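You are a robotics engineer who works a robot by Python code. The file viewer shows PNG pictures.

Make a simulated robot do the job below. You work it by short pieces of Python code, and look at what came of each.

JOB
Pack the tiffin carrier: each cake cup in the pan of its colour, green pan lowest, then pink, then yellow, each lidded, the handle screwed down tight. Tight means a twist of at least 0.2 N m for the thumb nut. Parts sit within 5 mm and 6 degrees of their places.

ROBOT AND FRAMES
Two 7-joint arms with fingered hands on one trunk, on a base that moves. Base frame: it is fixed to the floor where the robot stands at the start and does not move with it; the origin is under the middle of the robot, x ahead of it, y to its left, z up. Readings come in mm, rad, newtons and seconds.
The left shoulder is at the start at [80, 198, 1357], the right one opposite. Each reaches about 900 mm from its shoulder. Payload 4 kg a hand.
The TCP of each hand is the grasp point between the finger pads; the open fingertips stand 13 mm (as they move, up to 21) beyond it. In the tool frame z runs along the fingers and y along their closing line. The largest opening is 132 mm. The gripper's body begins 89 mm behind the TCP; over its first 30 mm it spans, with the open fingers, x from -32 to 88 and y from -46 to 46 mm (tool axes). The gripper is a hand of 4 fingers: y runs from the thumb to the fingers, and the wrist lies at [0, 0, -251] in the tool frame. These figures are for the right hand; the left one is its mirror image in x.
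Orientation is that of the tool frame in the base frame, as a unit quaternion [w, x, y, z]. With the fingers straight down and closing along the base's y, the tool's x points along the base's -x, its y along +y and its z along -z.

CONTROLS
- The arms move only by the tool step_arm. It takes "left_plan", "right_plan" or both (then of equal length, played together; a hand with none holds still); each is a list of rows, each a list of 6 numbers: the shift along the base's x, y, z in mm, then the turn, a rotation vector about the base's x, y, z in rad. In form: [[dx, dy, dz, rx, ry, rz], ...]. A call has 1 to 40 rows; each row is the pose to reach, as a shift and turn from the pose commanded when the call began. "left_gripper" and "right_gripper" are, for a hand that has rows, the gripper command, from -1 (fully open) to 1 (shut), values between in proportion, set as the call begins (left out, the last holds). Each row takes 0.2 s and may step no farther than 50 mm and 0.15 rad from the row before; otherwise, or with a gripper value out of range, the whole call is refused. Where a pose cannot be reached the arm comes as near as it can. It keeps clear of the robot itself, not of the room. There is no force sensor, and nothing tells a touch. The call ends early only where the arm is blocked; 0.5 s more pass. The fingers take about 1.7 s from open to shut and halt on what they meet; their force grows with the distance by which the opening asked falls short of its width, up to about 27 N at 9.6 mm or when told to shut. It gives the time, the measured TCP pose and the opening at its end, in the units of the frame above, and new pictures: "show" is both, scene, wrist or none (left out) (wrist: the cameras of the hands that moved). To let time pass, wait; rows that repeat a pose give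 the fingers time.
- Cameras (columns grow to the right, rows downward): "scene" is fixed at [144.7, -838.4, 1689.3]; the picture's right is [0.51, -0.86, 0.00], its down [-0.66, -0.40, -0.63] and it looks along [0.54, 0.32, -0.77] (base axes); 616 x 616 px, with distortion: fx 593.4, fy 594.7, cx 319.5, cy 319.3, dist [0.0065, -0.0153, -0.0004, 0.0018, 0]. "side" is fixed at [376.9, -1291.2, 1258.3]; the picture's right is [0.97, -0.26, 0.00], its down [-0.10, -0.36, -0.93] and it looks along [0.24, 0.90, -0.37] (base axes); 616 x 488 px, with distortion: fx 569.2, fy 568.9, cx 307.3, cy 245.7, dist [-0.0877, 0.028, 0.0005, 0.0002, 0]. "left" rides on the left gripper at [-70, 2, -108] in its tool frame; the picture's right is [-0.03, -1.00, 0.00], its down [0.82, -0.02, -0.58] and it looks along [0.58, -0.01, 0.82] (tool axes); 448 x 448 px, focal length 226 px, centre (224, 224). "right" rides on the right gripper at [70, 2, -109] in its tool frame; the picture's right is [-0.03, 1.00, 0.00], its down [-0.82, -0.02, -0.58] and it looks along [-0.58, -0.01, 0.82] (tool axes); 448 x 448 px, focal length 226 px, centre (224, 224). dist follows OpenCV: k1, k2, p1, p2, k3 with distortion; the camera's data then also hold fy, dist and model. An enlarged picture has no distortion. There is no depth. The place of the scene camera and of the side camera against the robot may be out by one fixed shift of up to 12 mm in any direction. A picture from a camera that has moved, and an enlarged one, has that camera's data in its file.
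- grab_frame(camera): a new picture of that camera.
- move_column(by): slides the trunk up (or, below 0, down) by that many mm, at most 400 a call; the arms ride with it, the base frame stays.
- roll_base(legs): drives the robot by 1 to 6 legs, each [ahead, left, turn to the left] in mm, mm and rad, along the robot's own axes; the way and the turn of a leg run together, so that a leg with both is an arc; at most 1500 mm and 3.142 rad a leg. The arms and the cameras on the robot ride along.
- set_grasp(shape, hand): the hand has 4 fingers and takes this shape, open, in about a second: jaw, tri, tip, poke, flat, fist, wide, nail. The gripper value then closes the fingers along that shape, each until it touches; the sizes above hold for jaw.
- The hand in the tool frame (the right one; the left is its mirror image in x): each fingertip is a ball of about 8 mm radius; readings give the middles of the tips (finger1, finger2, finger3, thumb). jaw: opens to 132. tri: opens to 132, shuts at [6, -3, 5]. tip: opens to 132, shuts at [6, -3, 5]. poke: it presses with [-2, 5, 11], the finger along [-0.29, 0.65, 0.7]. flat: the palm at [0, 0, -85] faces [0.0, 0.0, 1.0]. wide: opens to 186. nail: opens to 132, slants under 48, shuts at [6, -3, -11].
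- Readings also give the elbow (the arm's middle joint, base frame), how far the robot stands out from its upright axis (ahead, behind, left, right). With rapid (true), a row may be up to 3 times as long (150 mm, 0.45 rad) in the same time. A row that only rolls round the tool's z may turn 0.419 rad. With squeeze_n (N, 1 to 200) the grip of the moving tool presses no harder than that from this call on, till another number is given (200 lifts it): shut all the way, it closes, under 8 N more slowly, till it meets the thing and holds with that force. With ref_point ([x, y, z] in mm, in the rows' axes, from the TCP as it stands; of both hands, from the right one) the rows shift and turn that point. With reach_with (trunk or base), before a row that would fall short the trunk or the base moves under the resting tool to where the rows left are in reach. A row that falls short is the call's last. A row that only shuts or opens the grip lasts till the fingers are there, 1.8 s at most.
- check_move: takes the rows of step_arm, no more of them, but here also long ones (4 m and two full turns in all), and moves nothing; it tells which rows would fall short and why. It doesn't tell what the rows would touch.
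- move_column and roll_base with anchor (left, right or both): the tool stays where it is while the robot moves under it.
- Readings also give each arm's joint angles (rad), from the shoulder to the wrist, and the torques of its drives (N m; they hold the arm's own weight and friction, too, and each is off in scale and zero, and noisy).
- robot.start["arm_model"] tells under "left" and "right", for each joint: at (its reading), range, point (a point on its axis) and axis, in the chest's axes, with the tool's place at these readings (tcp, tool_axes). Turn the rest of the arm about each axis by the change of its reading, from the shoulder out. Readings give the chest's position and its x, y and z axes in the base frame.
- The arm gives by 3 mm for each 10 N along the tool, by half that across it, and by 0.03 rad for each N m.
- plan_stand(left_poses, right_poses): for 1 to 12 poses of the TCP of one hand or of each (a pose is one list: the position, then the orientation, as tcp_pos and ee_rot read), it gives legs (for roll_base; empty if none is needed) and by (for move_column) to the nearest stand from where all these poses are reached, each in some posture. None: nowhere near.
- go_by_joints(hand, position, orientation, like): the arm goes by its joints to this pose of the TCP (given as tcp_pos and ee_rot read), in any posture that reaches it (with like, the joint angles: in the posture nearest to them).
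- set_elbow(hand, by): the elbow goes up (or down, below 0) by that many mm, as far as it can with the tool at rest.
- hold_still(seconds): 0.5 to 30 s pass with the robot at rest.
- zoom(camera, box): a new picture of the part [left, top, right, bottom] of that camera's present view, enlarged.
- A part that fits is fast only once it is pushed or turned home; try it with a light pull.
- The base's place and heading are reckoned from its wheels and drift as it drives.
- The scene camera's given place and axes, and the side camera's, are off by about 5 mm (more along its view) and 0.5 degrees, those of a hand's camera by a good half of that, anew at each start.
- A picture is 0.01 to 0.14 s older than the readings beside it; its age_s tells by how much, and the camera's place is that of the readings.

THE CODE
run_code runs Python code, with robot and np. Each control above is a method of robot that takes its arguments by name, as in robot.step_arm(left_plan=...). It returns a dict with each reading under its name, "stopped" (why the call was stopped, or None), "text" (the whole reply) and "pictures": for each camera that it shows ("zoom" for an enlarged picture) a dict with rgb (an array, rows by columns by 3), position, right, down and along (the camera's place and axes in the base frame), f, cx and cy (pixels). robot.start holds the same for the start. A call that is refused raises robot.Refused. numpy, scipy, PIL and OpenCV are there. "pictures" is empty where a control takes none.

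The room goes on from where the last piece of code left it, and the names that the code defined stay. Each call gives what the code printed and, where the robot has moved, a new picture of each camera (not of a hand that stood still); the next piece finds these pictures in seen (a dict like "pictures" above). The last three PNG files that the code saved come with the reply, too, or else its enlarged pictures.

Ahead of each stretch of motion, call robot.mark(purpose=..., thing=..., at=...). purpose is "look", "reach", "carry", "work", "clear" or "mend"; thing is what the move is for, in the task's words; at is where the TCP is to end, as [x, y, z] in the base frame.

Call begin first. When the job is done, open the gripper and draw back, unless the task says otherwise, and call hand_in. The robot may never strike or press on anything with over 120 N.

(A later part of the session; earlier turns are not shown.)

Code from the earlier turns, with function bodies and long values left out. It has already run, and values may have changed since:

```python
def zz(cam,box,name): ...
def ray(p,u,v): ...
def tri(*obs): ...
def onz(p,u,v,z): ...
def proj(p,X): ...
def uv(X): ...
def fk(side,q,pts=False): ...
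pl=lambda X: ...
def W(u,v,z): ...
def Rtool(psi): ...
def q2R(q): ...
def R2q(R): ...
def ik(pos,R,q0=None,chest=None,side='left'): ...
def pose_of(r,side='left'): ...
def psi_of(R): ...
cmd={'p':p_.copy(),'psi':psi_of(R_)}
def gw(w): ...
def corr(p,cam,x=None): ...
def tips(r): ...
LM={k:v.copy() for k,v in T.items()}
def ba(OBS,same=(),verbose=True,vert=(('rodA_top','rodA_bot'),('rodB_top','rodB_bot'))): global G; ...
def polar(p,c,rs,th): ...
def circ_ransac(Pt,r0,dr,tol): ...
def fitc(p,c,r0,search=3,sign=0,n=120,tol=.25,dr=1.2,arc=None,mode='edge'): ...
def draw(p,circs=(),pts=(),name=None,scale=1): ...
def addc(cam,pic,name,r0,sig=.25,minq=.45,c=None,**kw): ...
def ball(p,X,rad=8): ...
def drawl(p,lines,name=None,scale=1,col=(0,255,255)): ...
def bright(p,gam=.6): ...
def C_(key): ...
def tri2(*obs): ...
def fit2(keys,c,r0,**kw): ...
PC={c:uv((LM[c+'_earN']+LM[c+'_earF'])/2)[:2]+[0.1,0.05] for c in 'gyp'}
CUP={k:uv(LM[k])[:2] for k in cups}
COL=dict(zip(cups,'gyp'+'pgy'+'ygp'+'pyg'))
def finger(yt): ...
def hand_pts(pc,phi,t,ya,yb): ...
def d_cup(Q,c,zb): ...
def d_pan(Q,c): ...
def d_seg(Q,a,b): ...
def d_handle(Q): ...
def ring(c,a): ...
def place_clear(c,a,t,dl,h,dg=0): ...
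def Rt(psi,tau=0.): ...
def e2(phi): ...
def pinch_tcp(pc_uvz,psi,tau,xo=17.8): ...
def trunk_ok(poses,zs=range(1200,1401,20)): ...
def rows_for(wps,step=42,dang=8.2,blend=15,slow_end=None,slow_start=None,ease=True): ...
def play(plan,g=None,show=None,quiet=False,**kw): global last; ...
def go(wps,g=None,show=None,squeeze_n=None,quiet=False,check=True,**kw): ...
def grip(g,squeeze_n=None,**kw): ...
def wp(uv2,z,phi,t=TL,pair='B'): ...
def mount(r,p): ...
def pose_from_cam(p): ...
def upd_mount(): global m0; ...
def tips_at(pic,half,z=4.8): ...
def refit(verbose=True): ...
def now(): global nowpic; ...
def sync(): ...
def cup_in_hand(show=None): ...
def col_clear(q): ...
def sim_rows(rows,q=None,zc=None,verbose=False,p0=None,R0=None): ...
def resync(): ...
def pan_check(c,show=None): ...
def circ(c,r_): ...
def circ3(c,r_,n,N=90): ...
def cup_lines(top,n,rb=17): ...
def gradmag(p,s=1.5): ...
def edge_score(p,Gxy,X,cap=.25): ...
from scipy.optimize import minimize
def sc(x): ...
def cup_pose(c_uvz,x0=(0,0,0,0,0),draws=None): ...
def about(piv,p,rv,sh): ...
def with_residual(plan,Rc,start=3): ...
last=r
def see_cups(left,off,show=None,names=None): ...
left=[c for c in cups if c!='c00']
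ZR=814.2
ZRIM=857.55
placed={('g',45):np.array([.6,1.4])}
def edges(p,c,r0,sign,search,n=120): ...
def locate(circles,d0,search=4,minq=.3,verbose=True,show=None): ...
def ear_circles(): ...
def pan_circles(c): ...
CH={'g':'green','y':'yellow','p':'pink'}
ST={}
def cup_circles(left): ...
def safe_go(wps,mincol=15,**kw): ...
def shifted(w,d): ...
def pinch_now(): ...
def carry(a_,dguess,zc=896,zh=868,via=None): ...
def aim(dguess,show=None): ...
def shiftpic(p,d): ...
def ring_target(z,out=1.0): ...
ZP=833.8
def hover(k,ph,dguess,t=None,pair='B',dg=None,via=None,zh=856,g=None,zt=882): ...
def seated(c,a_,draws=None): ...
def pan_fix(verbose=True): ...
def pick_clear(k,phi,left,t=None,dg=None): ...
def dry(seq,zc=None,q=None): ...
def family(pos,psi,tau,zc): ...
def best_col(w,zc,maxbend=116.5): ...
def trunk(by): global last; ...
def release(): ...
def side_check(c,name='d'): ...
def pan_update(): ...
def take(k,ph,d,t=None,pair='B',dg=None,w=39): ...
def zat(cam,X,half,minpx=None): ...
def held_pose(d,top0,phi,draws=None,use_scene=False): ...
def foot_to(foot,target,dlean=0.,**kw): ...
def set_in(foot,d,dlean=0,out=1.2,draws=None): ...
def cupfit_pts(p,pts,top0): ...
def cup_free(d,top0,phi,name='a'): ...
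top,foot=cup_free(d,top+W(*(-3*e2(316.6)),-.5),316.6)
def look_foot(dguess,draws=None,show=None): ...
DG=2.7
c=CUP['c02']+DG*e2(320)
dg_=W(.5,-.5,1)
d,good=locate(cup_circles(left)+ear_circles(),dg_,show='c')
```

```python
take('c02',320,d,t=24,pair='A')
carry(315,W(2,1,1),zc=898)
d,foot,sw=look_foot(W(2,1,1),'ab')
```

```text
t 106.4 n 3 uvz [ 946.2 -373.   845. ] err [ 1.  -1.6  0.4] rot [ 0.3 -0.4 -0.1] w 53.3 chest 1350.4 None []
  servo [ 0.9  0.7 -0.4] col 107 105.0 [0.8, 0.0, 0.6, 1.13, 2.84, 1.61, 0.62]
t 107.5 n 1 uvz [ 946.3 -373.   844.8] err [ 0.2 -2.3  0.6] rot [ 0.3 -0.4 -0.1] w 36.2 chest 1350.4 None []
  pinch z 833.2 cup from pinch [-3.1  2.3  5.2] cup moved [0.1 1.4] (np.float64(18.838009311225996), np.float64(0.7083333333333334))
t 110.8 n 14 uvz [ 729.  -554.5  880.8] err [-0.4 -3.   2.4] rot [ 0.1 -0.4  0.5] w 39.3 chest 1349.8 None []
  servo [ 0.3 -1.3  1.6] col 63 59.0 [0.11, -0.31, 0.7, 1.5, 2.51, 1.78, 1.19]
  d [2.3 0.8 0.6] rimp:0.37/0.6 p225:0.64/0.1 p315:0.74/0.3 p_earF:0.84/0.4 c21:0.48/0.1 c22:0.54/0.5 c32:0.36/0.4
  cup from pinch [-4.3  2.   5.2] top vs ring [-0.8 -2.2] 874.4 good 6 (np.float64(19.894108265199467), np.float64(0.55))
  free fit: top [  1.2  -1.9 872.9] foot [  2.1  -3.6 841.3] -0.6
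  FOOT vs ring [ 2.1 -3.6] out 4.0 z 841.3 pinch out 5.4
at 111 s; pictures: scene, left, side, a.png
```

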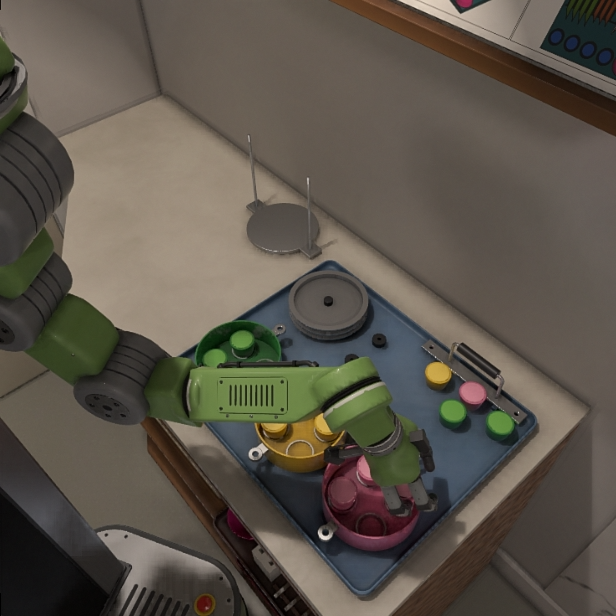

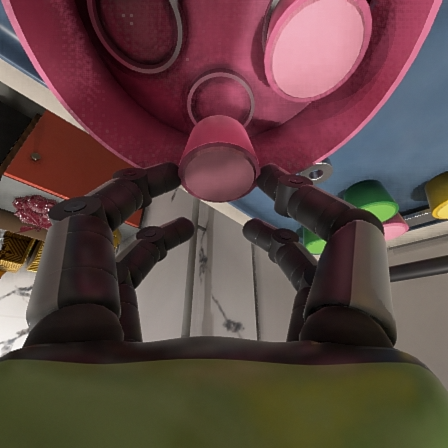

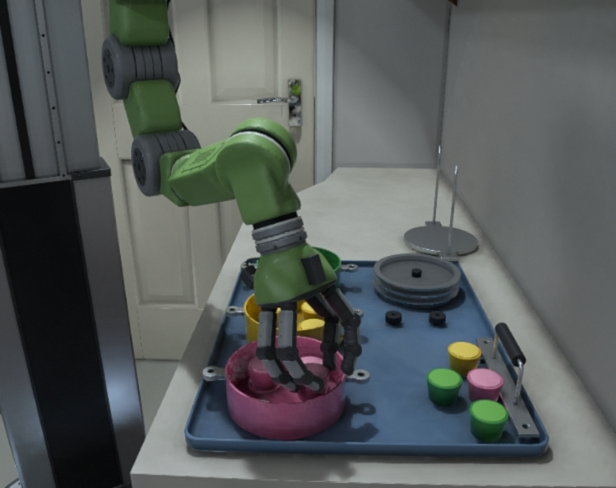

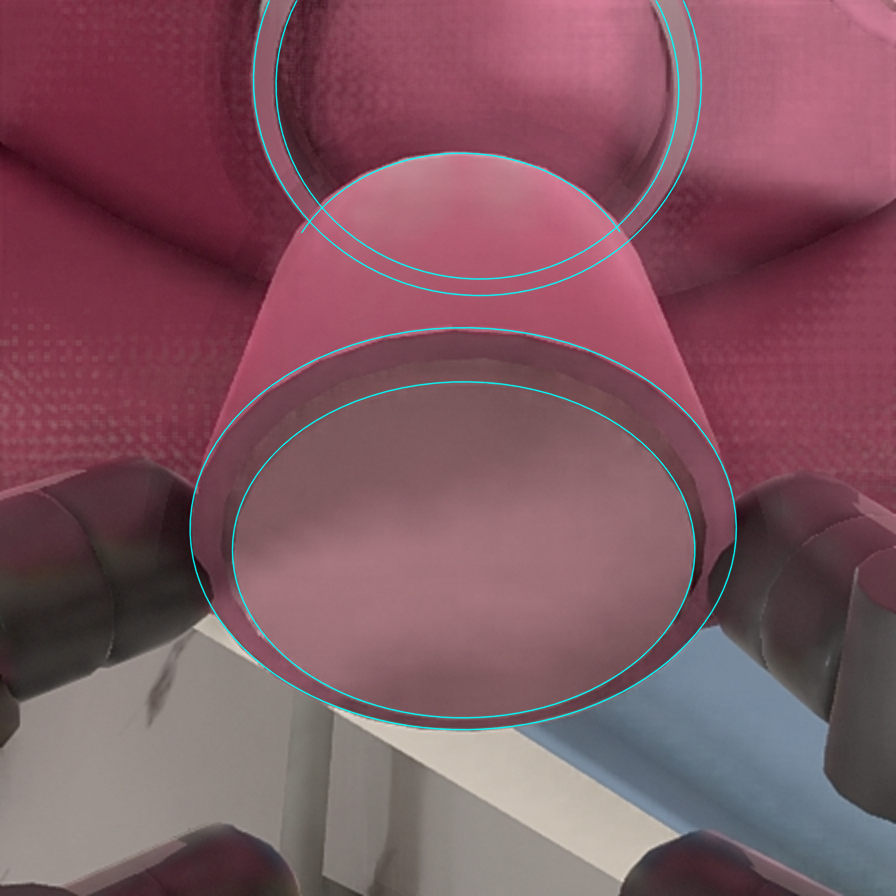

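```python
print(last['left_fingertips'])
d=set_in(foot,d,-4,out=0.8,draws='ab');pan_update()
```

```text
[[-18.1, 27.8, 4.1], [18.1, 22.8, 4.0], [18.6, -22.9, 4.4], [-18.2, -28.0, 4.9]]
t 112.1 n 4 uvz [ 730.3 -552.4  855.6] err [ 0.2 -0.9  2.2] rot [-0.  -0.4  0.3] w 37.5 chest 1349.7 None []
  servo [-0.3  0.1  0.7] col 72 69.0 [0.12, -0.26, 0.67, 1.42, 2.52, 1.79, 1.18]
  d [2.8 1.6 1.1] rimp:0.30/0.6 p225:0.84/0.2 p315:0.55/0.2 p_earF:0.33/0.7 c21:0.57/0.2 c22:0.71/0.3
  cup from pinch [-3.3  3.   5.2] top vs ring [0.2 1.4] 849.9 good 4 (np.float64(18.47289123651269), np.float64(0.75))
  free fit: top [  1.    1.  848.9] foot [  0.5   0.5 817.2] -0.598
  FOOT vs ring [0.5 0.5] out 0.0 z 817.2 pinch out 3.7
t 112.8 n 1 uvz [ 730.6 -554.8  849.8] err [ 0.7 -2.4  1.7] rot [-0.  -0.4  0.3] w 39.0 chest 1349.7 None []
  servo [-0.2 -0.6 -0.4] col 73 73.0 [0.12, -0.25, 0.65, 1.41, 2.53, 1.76, 1.19]
  d [2.7 2.  1.6] rimp:0.33/0.8 p225:0.86/0.2 p315:0.65/0.3 c21:0.59/0.2 c22:0.40/0.3
  cup from pinch [-3.5  3.   5.2] top vs ring [-0.1  0.2] 844.0 good 4 (np.float64(18.62820372276699), np.float64(0.6833333333333333))
  free fit: top [  1.1  -0.4 842.6] foot [  1.1  -1.4 810.9] -0.599
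  FOOT vs ring [ 1.1 -1.4] out 1.8 z 810.9 pinch out 4.3
  released [33.8, 33.7, -34.2, -33.9]
  ears moved {'g_earF': [0.0, -0.1], 'y_earN': [-0.2, 0.1], 'p_earN': [0.0, 0.0]}
at 114 s; pictures: scene, left, side, a.png
```

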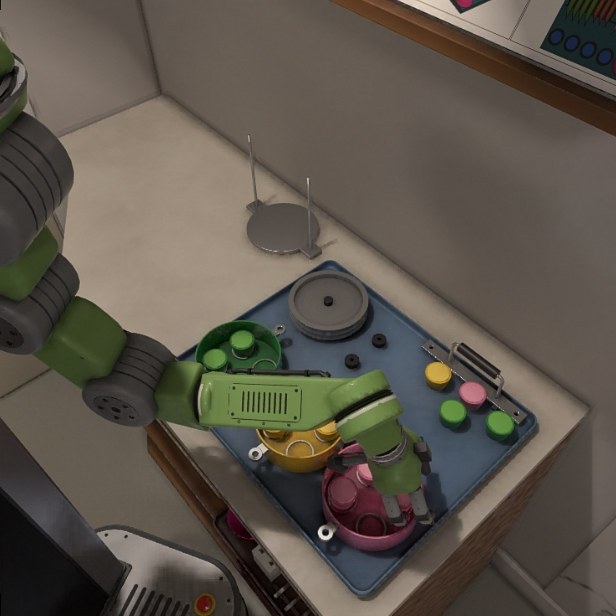

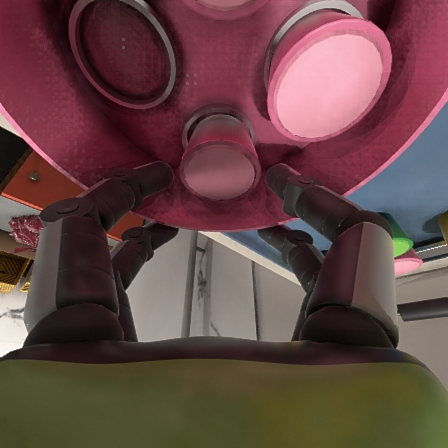

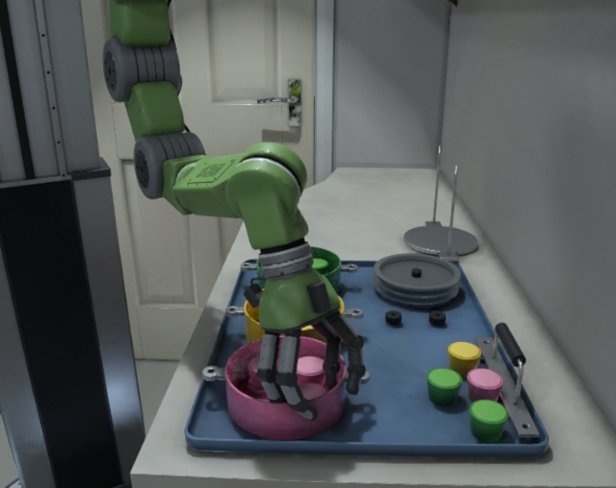

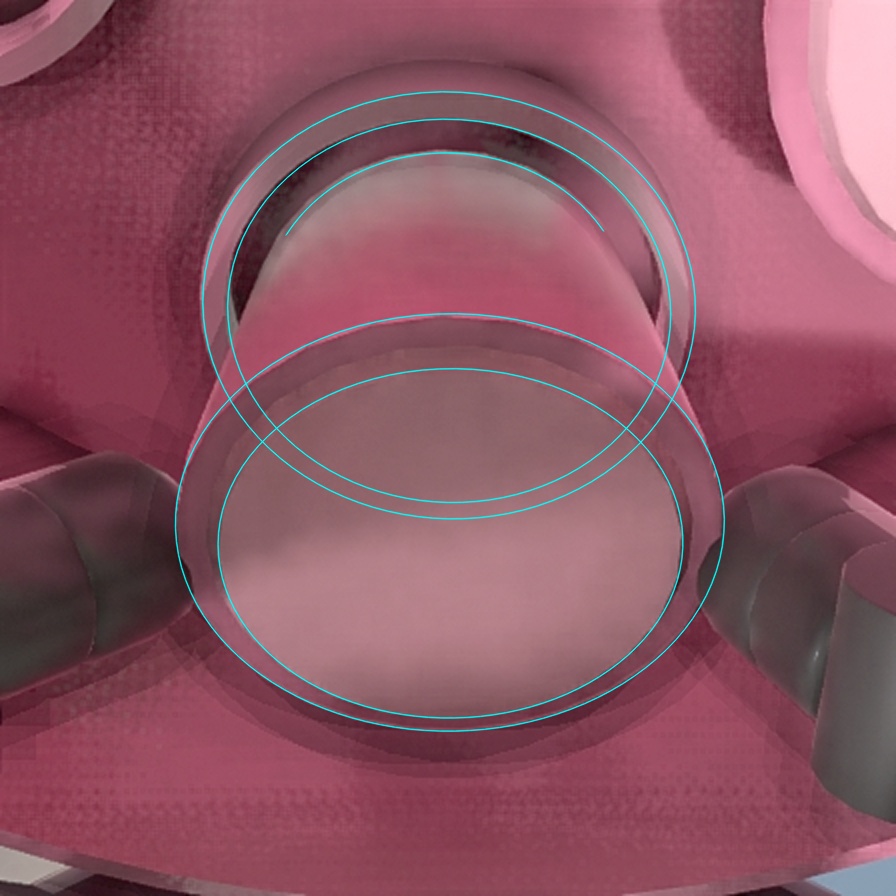

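```python
print([(f,pick_clear('c32',f,left,23)) for f in (240,250,260,265,270)])
dry([('c32',262,315,23,'A'),('c21',226.6,225,24,'B')])
lf=['c12','c22']
for k in lf:
    for t in (8,12,16,20): print(k,t,[(f,pick_clear(k,f,lf,t)) for f in (150,160,170,180,190,200,210,220)])
for t in (12,16,20): print('c12 alone',t,[(f,pick_clear('c12',f,['c12'],t)) for f in (150,160,170,180,190,200,210,220)])
```

```text
[(240, 10.7), (250, 16.8), (260, 16.5), (265, 12.9), (270, 9.2)]
c32 315 clear 15.0 [(12, {'col': 70.0, 'err': 23.7, 'speed': 3.14, 'q6': 1.92, 'elbow': 1049.0}, np.float64(-0.1)), (15, {'col': 68.0, 'err': 19.2, 'speed': 1.14, 'q6': 2.34, 'elbow': 1012.0}, np.float64(-0.0))]
c21 225 clear 5.5 [(17, {'col': 60.0, 'err': 0.0, 'speed': 1.24, 'q6': 2.86, 'elbow': 1012.0}, np.float64(2.1)), (14, {'col': 30.0, 'err': 0.0, 'speed': 1.64, 'q6': 2.86, 'elbow': 1067.0}, np.float64(1.2))]
c12 8 [(150, 16.8), (160, 10.0), (170, 4.1), (180, -0.0), (190, -1.8), (200, -1.7), (210, -0.4), (220, -7.3)]
c12 12 [(150, 15.9), (160, 9.2), (170, 3.6), (180, -0.4), (190, -1.9), (200, -1.6), (210, -3.1), (220, -9.8)]
c12 16 [(150, 14.9), (160, 8.3), (170, 3.0), (180, -0.8), (190, -2.1), (200, -1.5), (210, -5.9), (220, -12.2)]
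c12 20 [(150, 14.0), (160, 7.4), (170, 2.4), (180, -1.2), (190, -2.4), (200, -2.1), (210, -8.6), (220, -14.7)]
c22 8 [(150, -13.5), (160, -6.9), (170, -0.5), (180, -0.9), (190, -2.1), (200, -1.1), (210, 2.0), (220, -5.4)]
c22 12 [(150, -15.1), (160, -9.7), (170, -1.8), (180, -0.8), (190, -2.1), (200, -1.3), (210, -0.2), (220, -7.1)]
c22 16 [(150, -16.1), (160, -12.6), (170, -4.8), (180, -0.7), (190, -2.1), (200, -1.6), (210, -2.2), (220, -8.4)]
c22 20 [(150, -17.0), (160, -15.4), (170, -7.8), (180, -0.5), (190, -2.3), (200, -1.9), (210, -3.9), (220, -9.2)]
c12 alone 12 [(150, 20.3), (160, 28.0), (170, 29.9), (180, 21.4), (190, 12.7), (200, 4.6), (210, -3.1), (220, -9.8)]
c12 alone 16 [(150, 17.8), (160, 24.7), (170, 25.8), (180, 17.9), (190, 9.2), (200, 1.3), (210, -5.9), (220, -12.2)]
c12 alone 20 [(150, 15.1), (160, 21.6), (170, 21.6), (180, 14.1), (190, 5.6), (200, -2.1), (210, -8.6), (220, -14.7)]
at 114 s; pictures: none, as the robot has not moved
```

```python
print([(f,pick_clear('c32',f,left,25),pick_clear('c32',f,['c32'],25)) for f in (350,360,370,380,390,400,410,420)])
for f in (390,400): dry([('c32',f,315,25,'A'),('c21',226.6,225,24,'B')])
```

```text
[(350, -5.0, -5.0), (360, -1.2, -1.2), (370, 2.6, 2.6), (380, 2.9, 7.4), (390, 2.4, 12.6), (400, 2.4, 19.2), (410, 2.4, 16.7), (420, 3.8, 9.6)]
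c32 315 clear 2.4 [(14, {'col': 70.0, 'err': 0.0, 'speed': 0.76, 'q6': 1.92, 'elbow': 1049.0}, np.float64(2.5)), (15, {'col': 16.0, 'err': 0.0, 'speed': 1.78, 'q6': 2.0, 'elbow': 1027.0}, np.float64(-0.0))]
c21 225 clear 5.5 [(17, {'col': 57.0, 'err': 0.0, 'speed': 1.35, 'q6': 2.86, 'elbow': 1016.0}, np.float64(2.1)), (14, {'col': 30.0, 'err': 0.0, 'speed': 1.64, 'q6': 2.86, 'elbow': 1067.0}, np.float64(1.2))]
c32 315 clear 2.4 [(15, {'col': 70.0, 'err': 0.0, 'speed': 0.89, 'q6': 1.94, 'elbow': 1049.0}, np.float64(2.7)), (16, {'col': 13.0, 'err': 0.0, 'speed': 1.81, 'q6': 2.03, 'elbow': 1027.0}, np.float64(-0.0))]
c21 225 clear 5.5 [(17, {'col': 57.0, 'err': 0.0, 'speed': 1.35, 'q6': 2.86, 'elbow': 1016.0}, np.float64(2.1)), (14, {'col': 30.0, 'err': 0.0, 'speed': 1.64, 'q6': 2.86, 'elbow': 1067.0}, np.float64(1.2))]
at 114 s; pictures: none, as the robot has not moved
```

```python
d,good=hover('c32',388,W(0,2,1.5),t=25,pair='A',zt=888)
locate(cup_circles(left)+ear_circles()+[('h2',LM['h2'],4.3,1)],d,show='c');side_check('p');print(good,uv(pinch_now()+d)-[*CUP['c32'],0])
```

```text
t 117.4 n 14 uvz [ 940.5 -553.4  866.8] err [ 0.1 -2.6  0.6] rot [0.4 0.4 0.3] w 51.9 chest 1349.9 None []
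  servo [-1.4 -0.8 -0.4] col 227 70.0 [0.26, 0.7, 0.18, 0.66, 2.2, 1.7, 2.36]
  d [1.6 2.7 0.9] c12:0.45/0.2 c21:0.88/0.1 c22:0.47/0.6 c32:0.88/0.1
  d [1.5 2.6 1. ] c12:0.54/0.3 c21:0.90/0.1 c22:0.48/0.7 c32:0.78/0.1 h2:0.91/0.8
3 [  2.5   1.2 855. ]
at 117 s; pictures: scene, left, side, c.png, d.png
```

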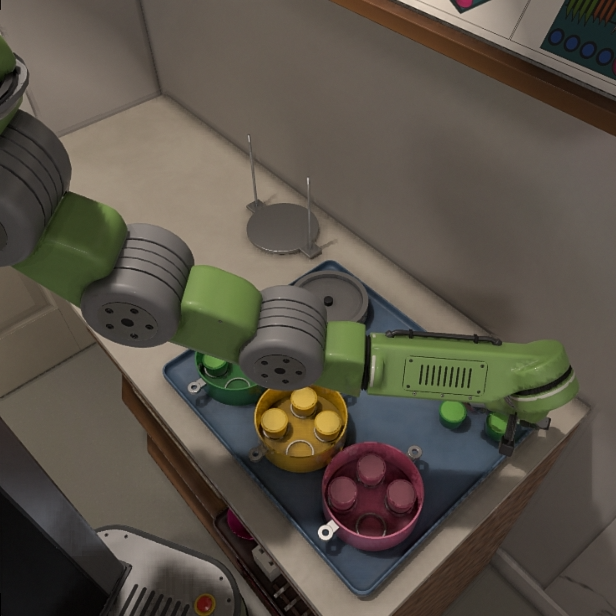

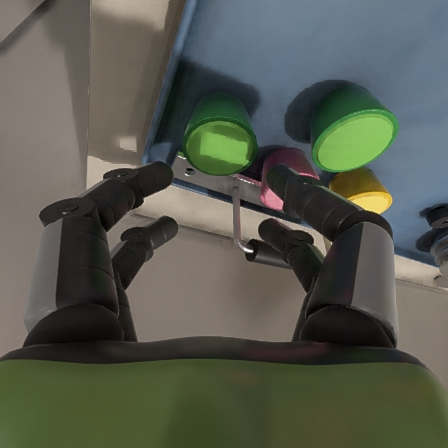

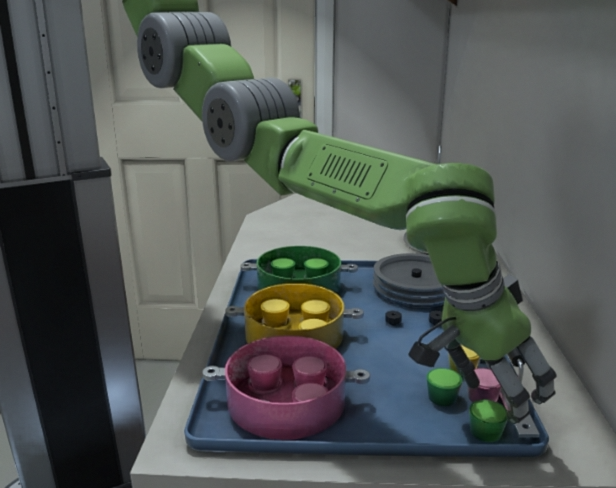

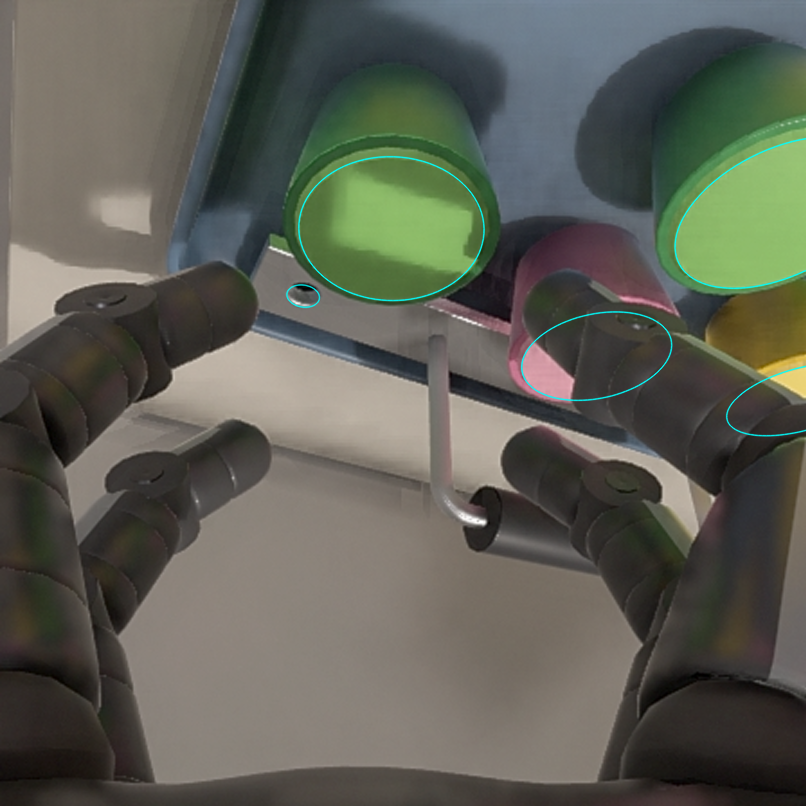

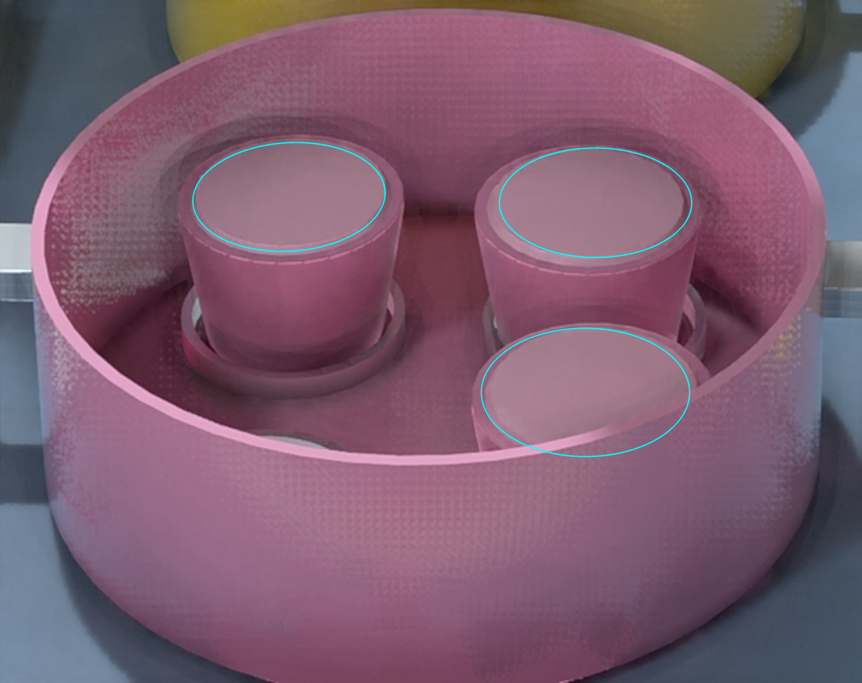

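```python
take('c32',388,d,t=25,pair='A')
dg_=W(2,-4,0);tgt=ring('g',315)+(DG+1.2)*e2(316.6);ST['a']=315;ST['ph2']=316.6
robot.mark(purpose='carry',thing='green cake cup',at=wp(tgt,839,316.6,25,'A')[0].round().tolist())
best=None
for vu,vv,vf in ((830,-300,335),(830,-250,325),(800,-260,325),(850,-280,320),(800,-330,340)):
    wps=[(cmd['p']+[0,0,62],cmd['psi'],cmd['tau']),shifted(wp(np.array([vu,vv]),895,vf,25,'A'),dg_),shifted(wp(tgt,893,316.6,25,'A'),dg_),shifted(wp(tgt,868,316.6,25,'A'),dg_)]
    plan=rows_for(wps,step=36,blend=[22,60,10],slow_start=(8,8),slow_end=(20,12));res=sim_rows(plan[0])[0];print(vu,vv,len(plan[0]),res,robot.check_move(left_plan=plan[0])['text'][:22])
    if best is None or res['col']>best[0]: best=(res['col'],wps)
if best[0]>=22:
    safe_go(best[1],step=36,blend=[22,60,10],slow_start=(8,8),slow_end=(20,12))
    d,foot,sw=look_foot(dg_,'ab');print(last['left_fingertips'])
```

```text
t 118.4 n 3 uvz [ 941.  -552.5  845.2] err [ 2.2 -1.1  0.6] rot [0.5 0.4 0.2] w 51.9 chest 1349.8 None []
  servo [ 0.4  0.5 -0.3] col 233 226.0 [0.26, 0.75, 0.1, 0.6, 2.23, 1.61, 2.43]
t 119.5 n 1 uvz [ 941.  -552.6  845.1] err [ 1.8 -1.7  0.8] rot [0.4 0.3 0.2] w 36.5 chest 1349.8 None []
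  pinch z 833.5 cup from pinch [-3.9 -1.6  4.9] cup moved [-1.   0.1] (np.float64(19.534277774600046), np.float64(0.6416666666666667))
830 -300 18 {'col': np.float64(36.0), 'err': np.float64(0.0), 'speed': np.float64(1.05), 'q6': np.float64(2.02), 'elbow': np.float64(1048.0)} every row is in reach

830 -250 18 {'col': np.float64(46.0), 'err': np.float64(0.0), 'speed': np.float64(1.26), 'q6': np.float64(2.03), 'elbow': np.float64(1049.0)} every row is in reach

800 -260 18 {'col': np.float64(35.0), 'err': np.float64(0.0), 'speed': np.float64(1.21), 'q6': np.float64(2.02), 'elbow': np.float64(1048.0)} every row is in reach

850 -280 19 {'col': np.float64(50.0), 'err': np.float64(0.0), 'speed': np.float64(1.26), 'q6': np.float64(2.03), 'elbow': np.float64(1050.0)} every row is in reach

800 -330 18 {'col': np.float64(21.0), 'err': np.float64(0.0), 'speed': np.float64(1.26), 'q6': np.float64(2.02), 'elbow': np.float64(1047.0)} every row is in reach

t 124.3 n 19 uvz [ 722.2 -221.8  883.3] err [2.1 0.4 3.6] rot [ 0.3 -0.6  0.2] w 39.2 chest 1343.6 None []
  servo [1.2 2.  2.8] col 67 50.0 [1.32, -0.8, 0.73, 1.93, 2.86, 1.97, -0.05]
  d [ 2.6 -4.7  0. ] rimg:0.39/0.3 g225:0.64/0.2 g315:0.81/0.1 g_earF:1.00/0.6 y_earF:0.34/1.0 p_earF:0.34/0.4 rimy:0.22/0.9 y225:0.56/0.8 c12:0.70/0.3 c21:0.62/0.4 c22:0.72/0.3
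  cup from pinch [-1.7  2.7  4.9] top vs ring [3.  1.4] 875.7 good 7 (np.float64(19.640969755637858), np.float64(0.4666666666666667))
  free fit: top [  2.6   0.9 875.5] foot [  3.8  -0.4 843.8] -0.599
  FOOT vs ring [ 3.8 -0.4] out 3.0 z 843.8 pinch out 4.3
[[-18.2, 29.7, 5.9], [18.2, 26.2, 5.3], [18.6, -25.8, 5.1], [-17.8, -28.9, 5.2]]
at 124 s; pictures: scene, left, side, a.png
```

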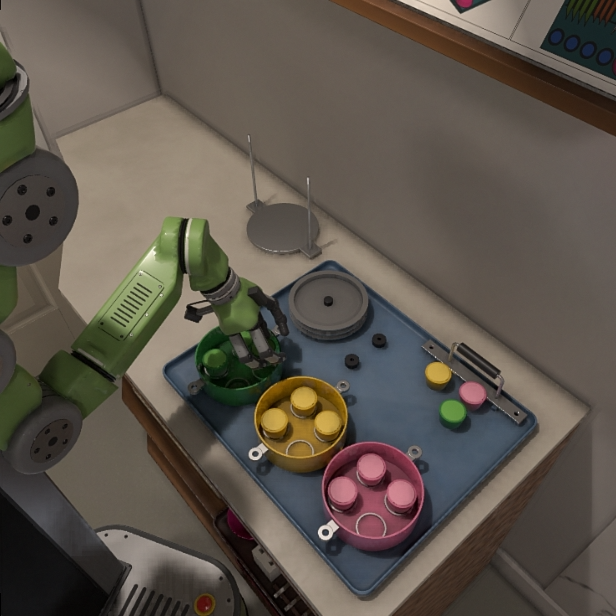

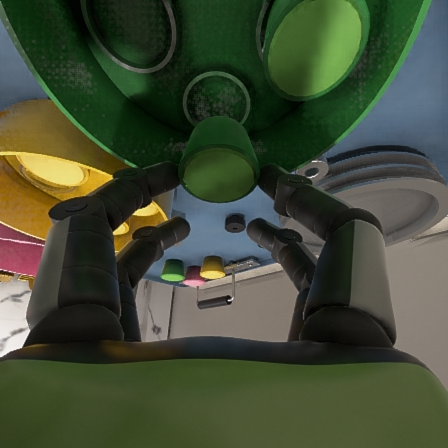

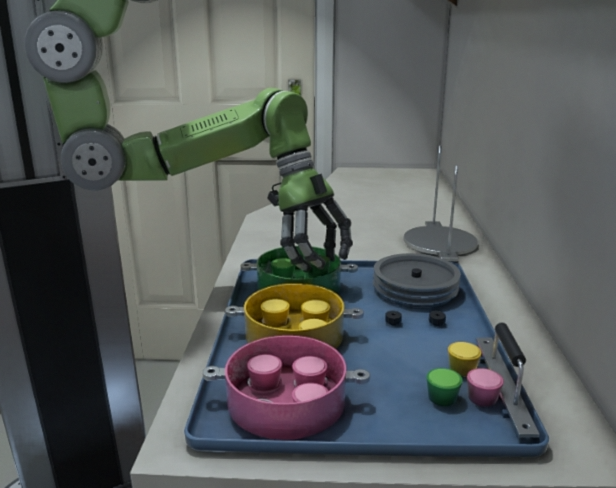

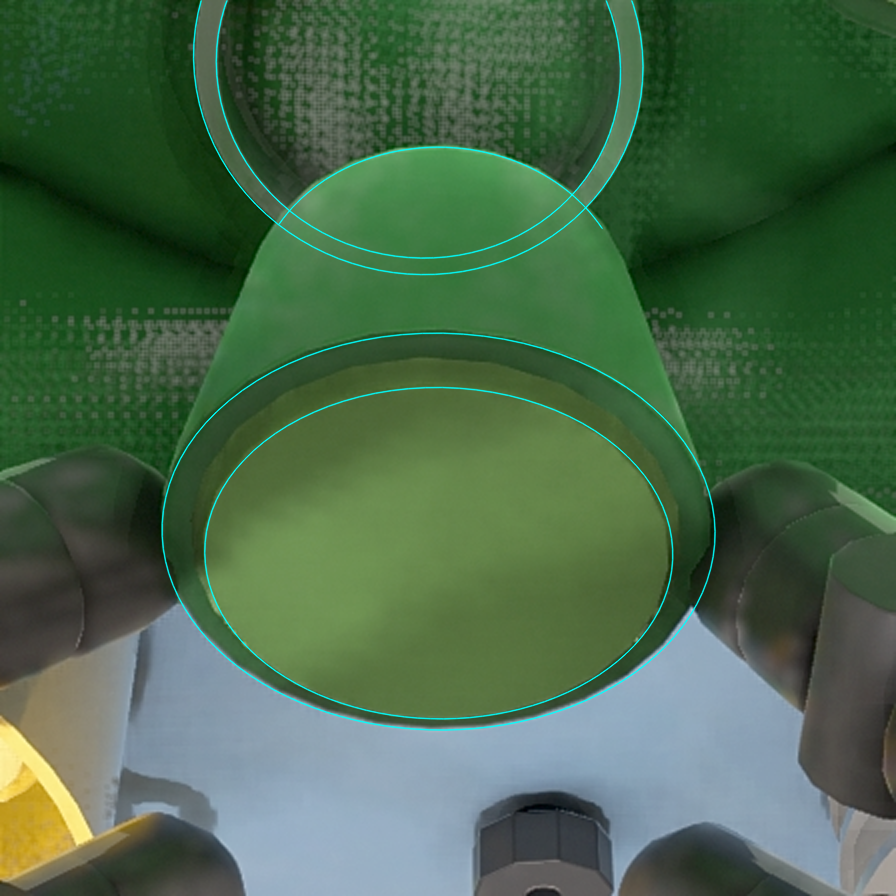

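```python
d=set_in(foot,d,-4,out=0.7,draws='ab');pan_update()
```

```text
t 125.5 n 4 uvz [ 720.2 -223.4  851.7] err [ 0.2 -1.2 -1.6] rot [ 0.1 -0.3 -0.1] w 39.2 chest 1343.7 None []
  servo [-0.8 -0.3 -1.9] col 58 57.0 [1.25, -0.77, 0.69, 1.87, 2.82, 1.92, 0.02]
  d [ 2.9 -4.3  1.2] rimg:0.32/0.2 g225:0.87/0.1 g315:0.60/0.2 g_earF:0.33/1.1 y_earF:0.80/0.9 p_earF:0.34/0.3 rimy:0.20/0.7 y225:0.46/0.6 c12:0.70/0.2 c21:0.70/0.3 c22:0.63/0.2
  cup from pinch [-2.2  2.   4.9] top vs ring [ 0.2 -0.6] 846.8 good 7 (np.float64(18.546810297073833), np.float64(0.9416666666666667))
  free fit: top [  0.8  -1.2 845.5] foot [  0.9  -1.2 813.8] -0.6
  FOOT vs ring [ 0.9 -1.2] out 1.5 z 813.8 pinch out 3.5
t 126.0 n 1 uvz [ 719.6 -224.3  851.1] err [ 0.9 -2.6  2.4] rot [ 0.1 -0.3 -0.1] w 39.2 chest 1343.7 None []
  servo [-0.2 -1.2  0.7] col 58 58.0 [1.25, -0.77, 0.69, 1.87, 2.82, 1.91, 0.02]
  d [ 2.7 -3.6  1.1] rimg:0.28/0.2 g225:0.93/0.1 g315:0.55/0.1 y_earF:0.86/1.0 rimy:0.24/0.8 y225:0.37/0.6 c12:0.57/0.4 c21:0.59/0.3 c22:0.58/0.2
  cup from pinch [-2.2  2.   4.9] top vs ring [-0.7 -0.4] 844.8 good 6 (np.float64(18.54686686872913), np.float64(0.975))
  free fit: top [  0.3  -1.2 843.2] foot [  0.1  -1.3 811.5] -0.6
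  FOOT vs ring [ 0.1 -1.3] out 1.0 z 811.5 pinch out 2.7
  released [33.4, 33.4, -33.0, -35.3]
  ears moved {'g_earN': [0.2, -0.2], 'y_earN': [-0.2, 0.1], 'y_earF': [-0.2, 0.0], 'p_earN': [-0.0, -0.0], 'p_earF': [-0.0, -0.0]}
at 127 s; pictures: scene, left, side, a.png
```

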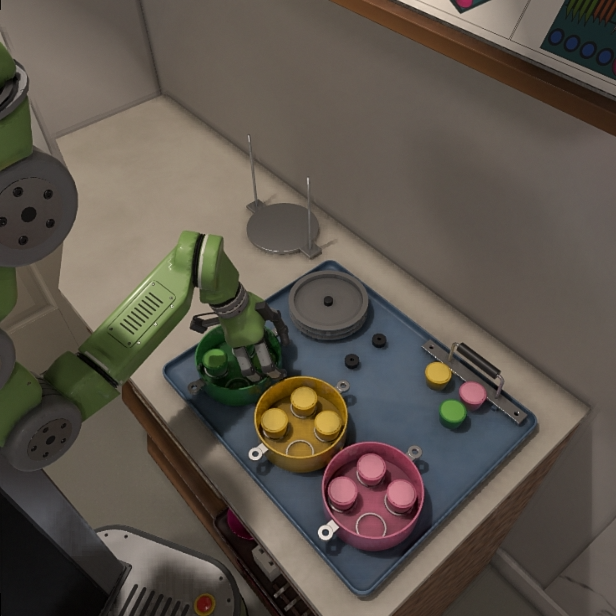

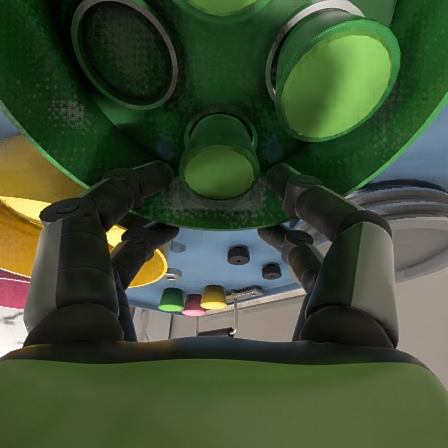

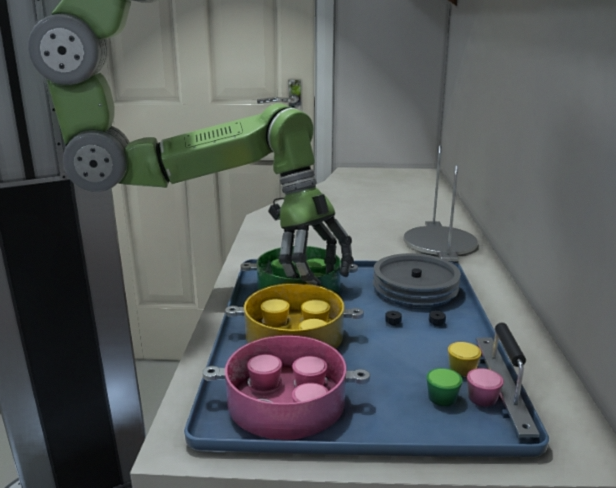

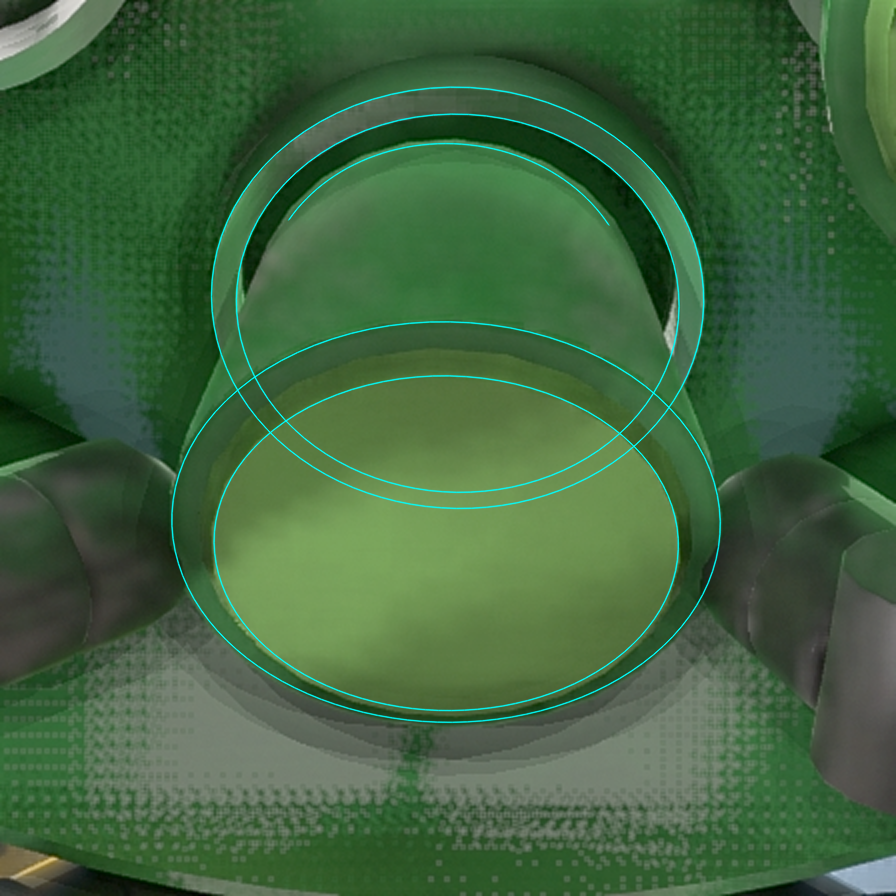

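```python
DG=2.2
def survey(show=None):
    """placed cups in the scene camera, taken as level at their seated height"""
    for (c,a_) in placed:
        c0=W(*ring(c,a_),841.1);p=corr(zat('scene',c0,30),'scene');k=fitc(p,c0,18.8,search=3,sign=-1,dr=.3,tol=.2)
        if k and k[2]>.6: placed[(c,a_)]=uv(k[0]-c0)[:2];print('  ',c,a_,uv(k[0]-c0)[:2],round(k[1],2),round(k[2],2),end=';')
    print()
def pan_circles(c):
    out=[('rim'+c,W(*PC[c],ZRIM),71.5,1)]
    for a_ in (45,135,225,315):
        if (c,a_) not in placed: out.append(('%s%d'%(c,a_),W(*ring(c,a_),ZR),19.95,1))
        elif placed[(c,a_)] is not None: out.append(('cup%s%d'%(c,a_),W(*(ring(c,a_)+placed[(c,a_)]),841.1),18.65,-1))
    return out
survey()
d,good=hover('c21',226.6,W(1,1,1),t=24,zt=886,via=[(W(830,-300,900),170,0)])
survey();pan_update();side_check('g');print(good,uv(pinch_now()+d)-[*CUP['c21'],0])
```

```text
y 45 [ 1.4 -0.7] 18.59 1.0;   p 45 [-1.3 -0.7] 18.62 1.0;   y 135 [-1.2  0.2] 18.57 1.0;   p 135 [0.3 1.1] 18.62 1.0;   g 135 [-0.1 -0.2] 18.6 0.87;   y 315 [ 0.1 -0.8] 18.59 1.0;   p 315 [ 1.7 -0. ] 18.62 1.0;
t 132.0 n 18 uvz [ 872.6 -505.8  866.4] err [ 0.4 -0.2 -0. ] rot [ 0.4  0.3 -0.5] w 51.8 chest 1345.6 None []
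  servo [ 0.5 -0.4  0. ] col 216 33.0 [0.61, 0.65, 0.08, 0.92, 2.74, 2.23, 2.06]
  d [ 0.4  2.5 -0.8] c12:0.85/0.2 c21:0.72/0.8 c22:0.75/0.2 p_earF:0.92/0.2
   y 45 [ 0.8 -1.5] 19.47 0.63;   p 45 [-1.3 -0.7] 18.62 1.0;   y 135 [-1.3 -0. ] 18.68 0.82;   p 135 [0.3 1.1] 18.62 1.0;   g 135 [-0.1 -0.1] 18.53 1.0;   y 315 [-0.  -0.9] 18.68 0.91;   p 315 [ 1.7 -0.1] 18.62 1.0;   g 315 [ 0.5 -0.9] 18.55 0.98;
  ears moved {'g_earN': [-0.0, -0.1], 'y_earN': [0.3, 0.1], 'y_earF': [0.0, -0.2], 'p_earN': [-0.0, -0.0], 'p_earF': [-0.0, -0.0]}
3 [ -1.6  -0.5 854.2]
at 132 s; pictures: scene, left, side, d.png
```

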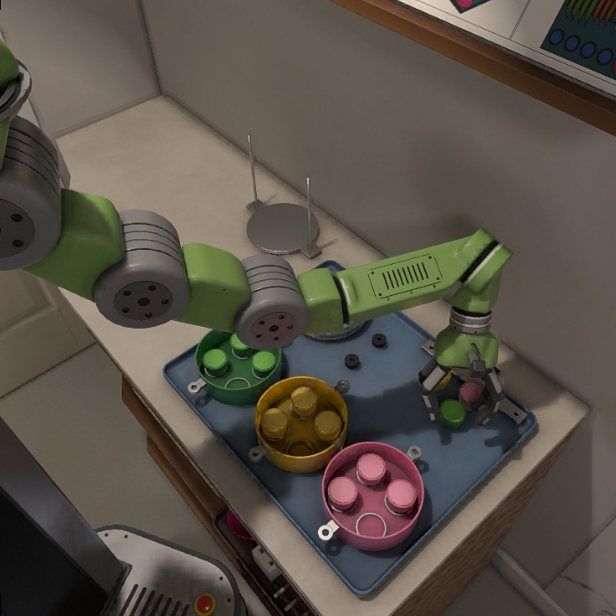

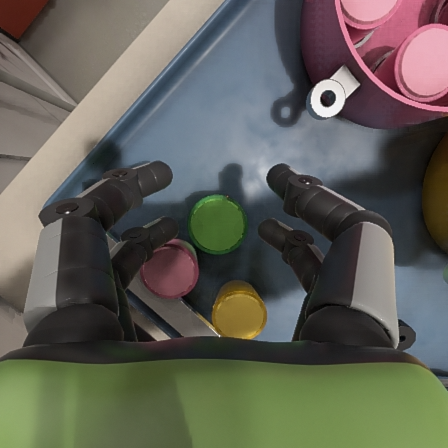

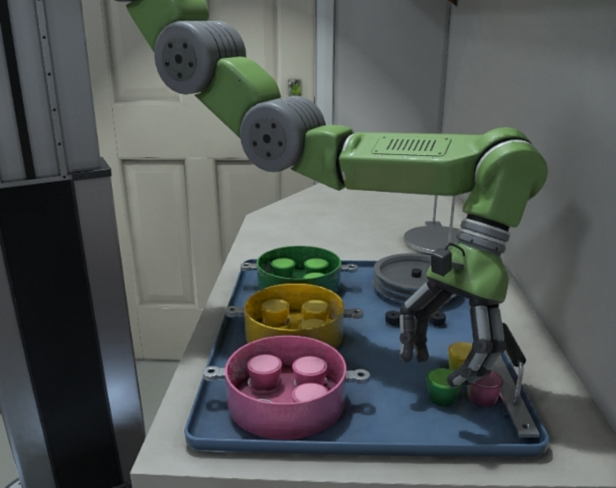

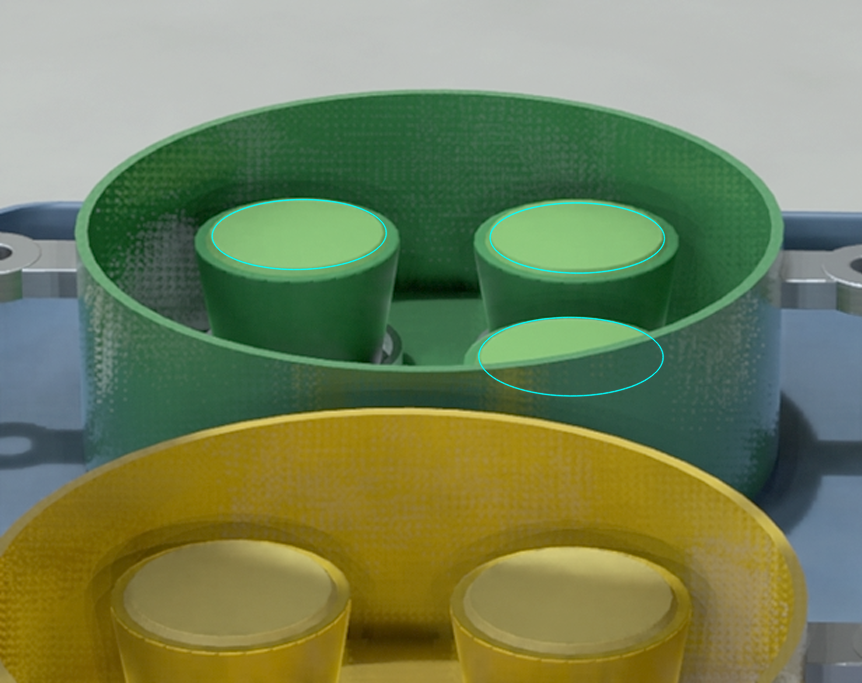

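```python
placed[('y',45)]=np.array([1.4,-.7])
def carry_best(a_,dg_,vias,zc=893,zh=868,need=22,ph=None,lift=True,step=36):
    k=ST['k'];t,pair=ST['t'],ST['pair'];ph=a_+1.6 if ph is None else ph;ST['a']=a_;ST['ph2']=ph;tgt=ring(COL[k],a_)+(DG+1.2)*e2(ph)
    robot.mark(purpose='carry',thing=CH[COL[k]]+' cake cup',at=wp(tgt,839,ph,t,pair)[0].round().tolist())
    best=None
    for via in vias:
        wps=([(cmd['p']+[0,0,62],cmd['psi'],cmd['tau'])] if lift else [])+[shifted(wp(np.array(v[:2]),v[2],v[3],t,pair),dg_) for v in via]+[shifted(wp(tgt,z,ph,t,pair),dg_) for z in (zc,zh)]
        kw=dict(step=step,blend=([22] if lift else [])+[50]*len(via)+[8],slow_end=(20,12),**({'slow_start':(8,8)} if lift else {}))
        plan=rows_for(wps,**kw);res=sim_rows(plan[0])[0];tx=robot.check_move(left_plan=plan[0])['text'];ok=tx.startswith('every');print('  ',via,len(plan[0]),{a:float(b) for a,b in res.items()},ok or tx[:150])
        if ok and (best is None or (best[0]<need+10 and res['col']>best[0]+3)): best=(res['col'],wps,kw)
    if best is None or best[0]<need: raise RuntimeError('no good carry')
    safe_go(best[1],**best[2])
take('c21',226.6,d,t=24)
dg_=W(3,-2,0)
carry_best(225,dg_,[[],[(800,-290,895,226.6)],[(780,-240,895,226.6)]])
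d,foot,sw=look_foot(dg_,'ab','c')
```

```text
t 132.9 n 3 uvz [ 874.1 -506.9  845.2] err [ 1.3  0.2 -0.9] rot [ 0.4  0.3 -0.6] w 51.8 chest 1347.4 None []
  servo [-0.3 -0.4 -1.2] col 221 217.0 [0.61, 0.69, 0.04, 0.84, 2.82, 2.11, 2.11]
t 134.0 n 1 uvz [ 873.9 -506.7  845.1] err [1.3 0.9 0.3] rot [ 0.4  0.3 -0.6] w 40.1 chest 1347.3 None []
  pinch z 832.6 cup from pinch [1.2 1.  5.9] cup moved [-0.8 -0.8] (np.float64(18.305003901801307), np.float64(0.7166666666666667))
   [] 17 {'col': 29.0, 'err': 0.0, 'speed': 0.89, 'q6': 2.86, 'elbow': 1071.0} True
   [(800, -290, 895, 226.6)] 17 {'col': 40.0, 'err': 0.0, 'speed': 0.91, 'q6': 2.86, 'elbow': 1082.0} True
   [(780, -240, 895, 226.6)] 18 {'col': 46.0, 'err': 0.0, 'speed': 0.91, 'q6': 2.86, 'elbow': 1082.0} True
t 137.9 n 17 uvz [ 633.3 -226.5  882.7] err [-0.4 -0.1  3.3] rot [ 0.4  0.4 -0.2] w 39.2 chest 1374.1 None []
  servo [-1.8  1.   1.4] col 55 40.0 [1.24, -0.82, 1.1, 1.42, 2.18, 2.78, 1.04]
  d [ 5.2 -3.7  1.2] rimg:0.31/0.6 cupg45:0.73/0.1 cupg135:0.78/0.5 g225:0.39/0.5 cupg315:0.72/0.9 g_earN:0.33/1.5 y_earN:0.72/0.2 rimy:0.32/0.6 cupy45:0.83/0.3 cupy135:0.99/0.1 y225:0.90/0.3
  cup from pinch [0.6 0.6 5.9] top vs ring [-1.3 -2.5] 876.5 good 6 (np.float64(18.635681953290675), np.float64(0.675))
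  held: shift [-0.5  0.2 -1.2] foot out 1.8 across 0.7 tilt deg 3.3 -0.8
  FOOT vs ring [-1.6 -4. ] out 4.0 z 843.6 pinch out 3.6
at 138 s; pictures: scene, left, side, c.png, a.png, b.png
```

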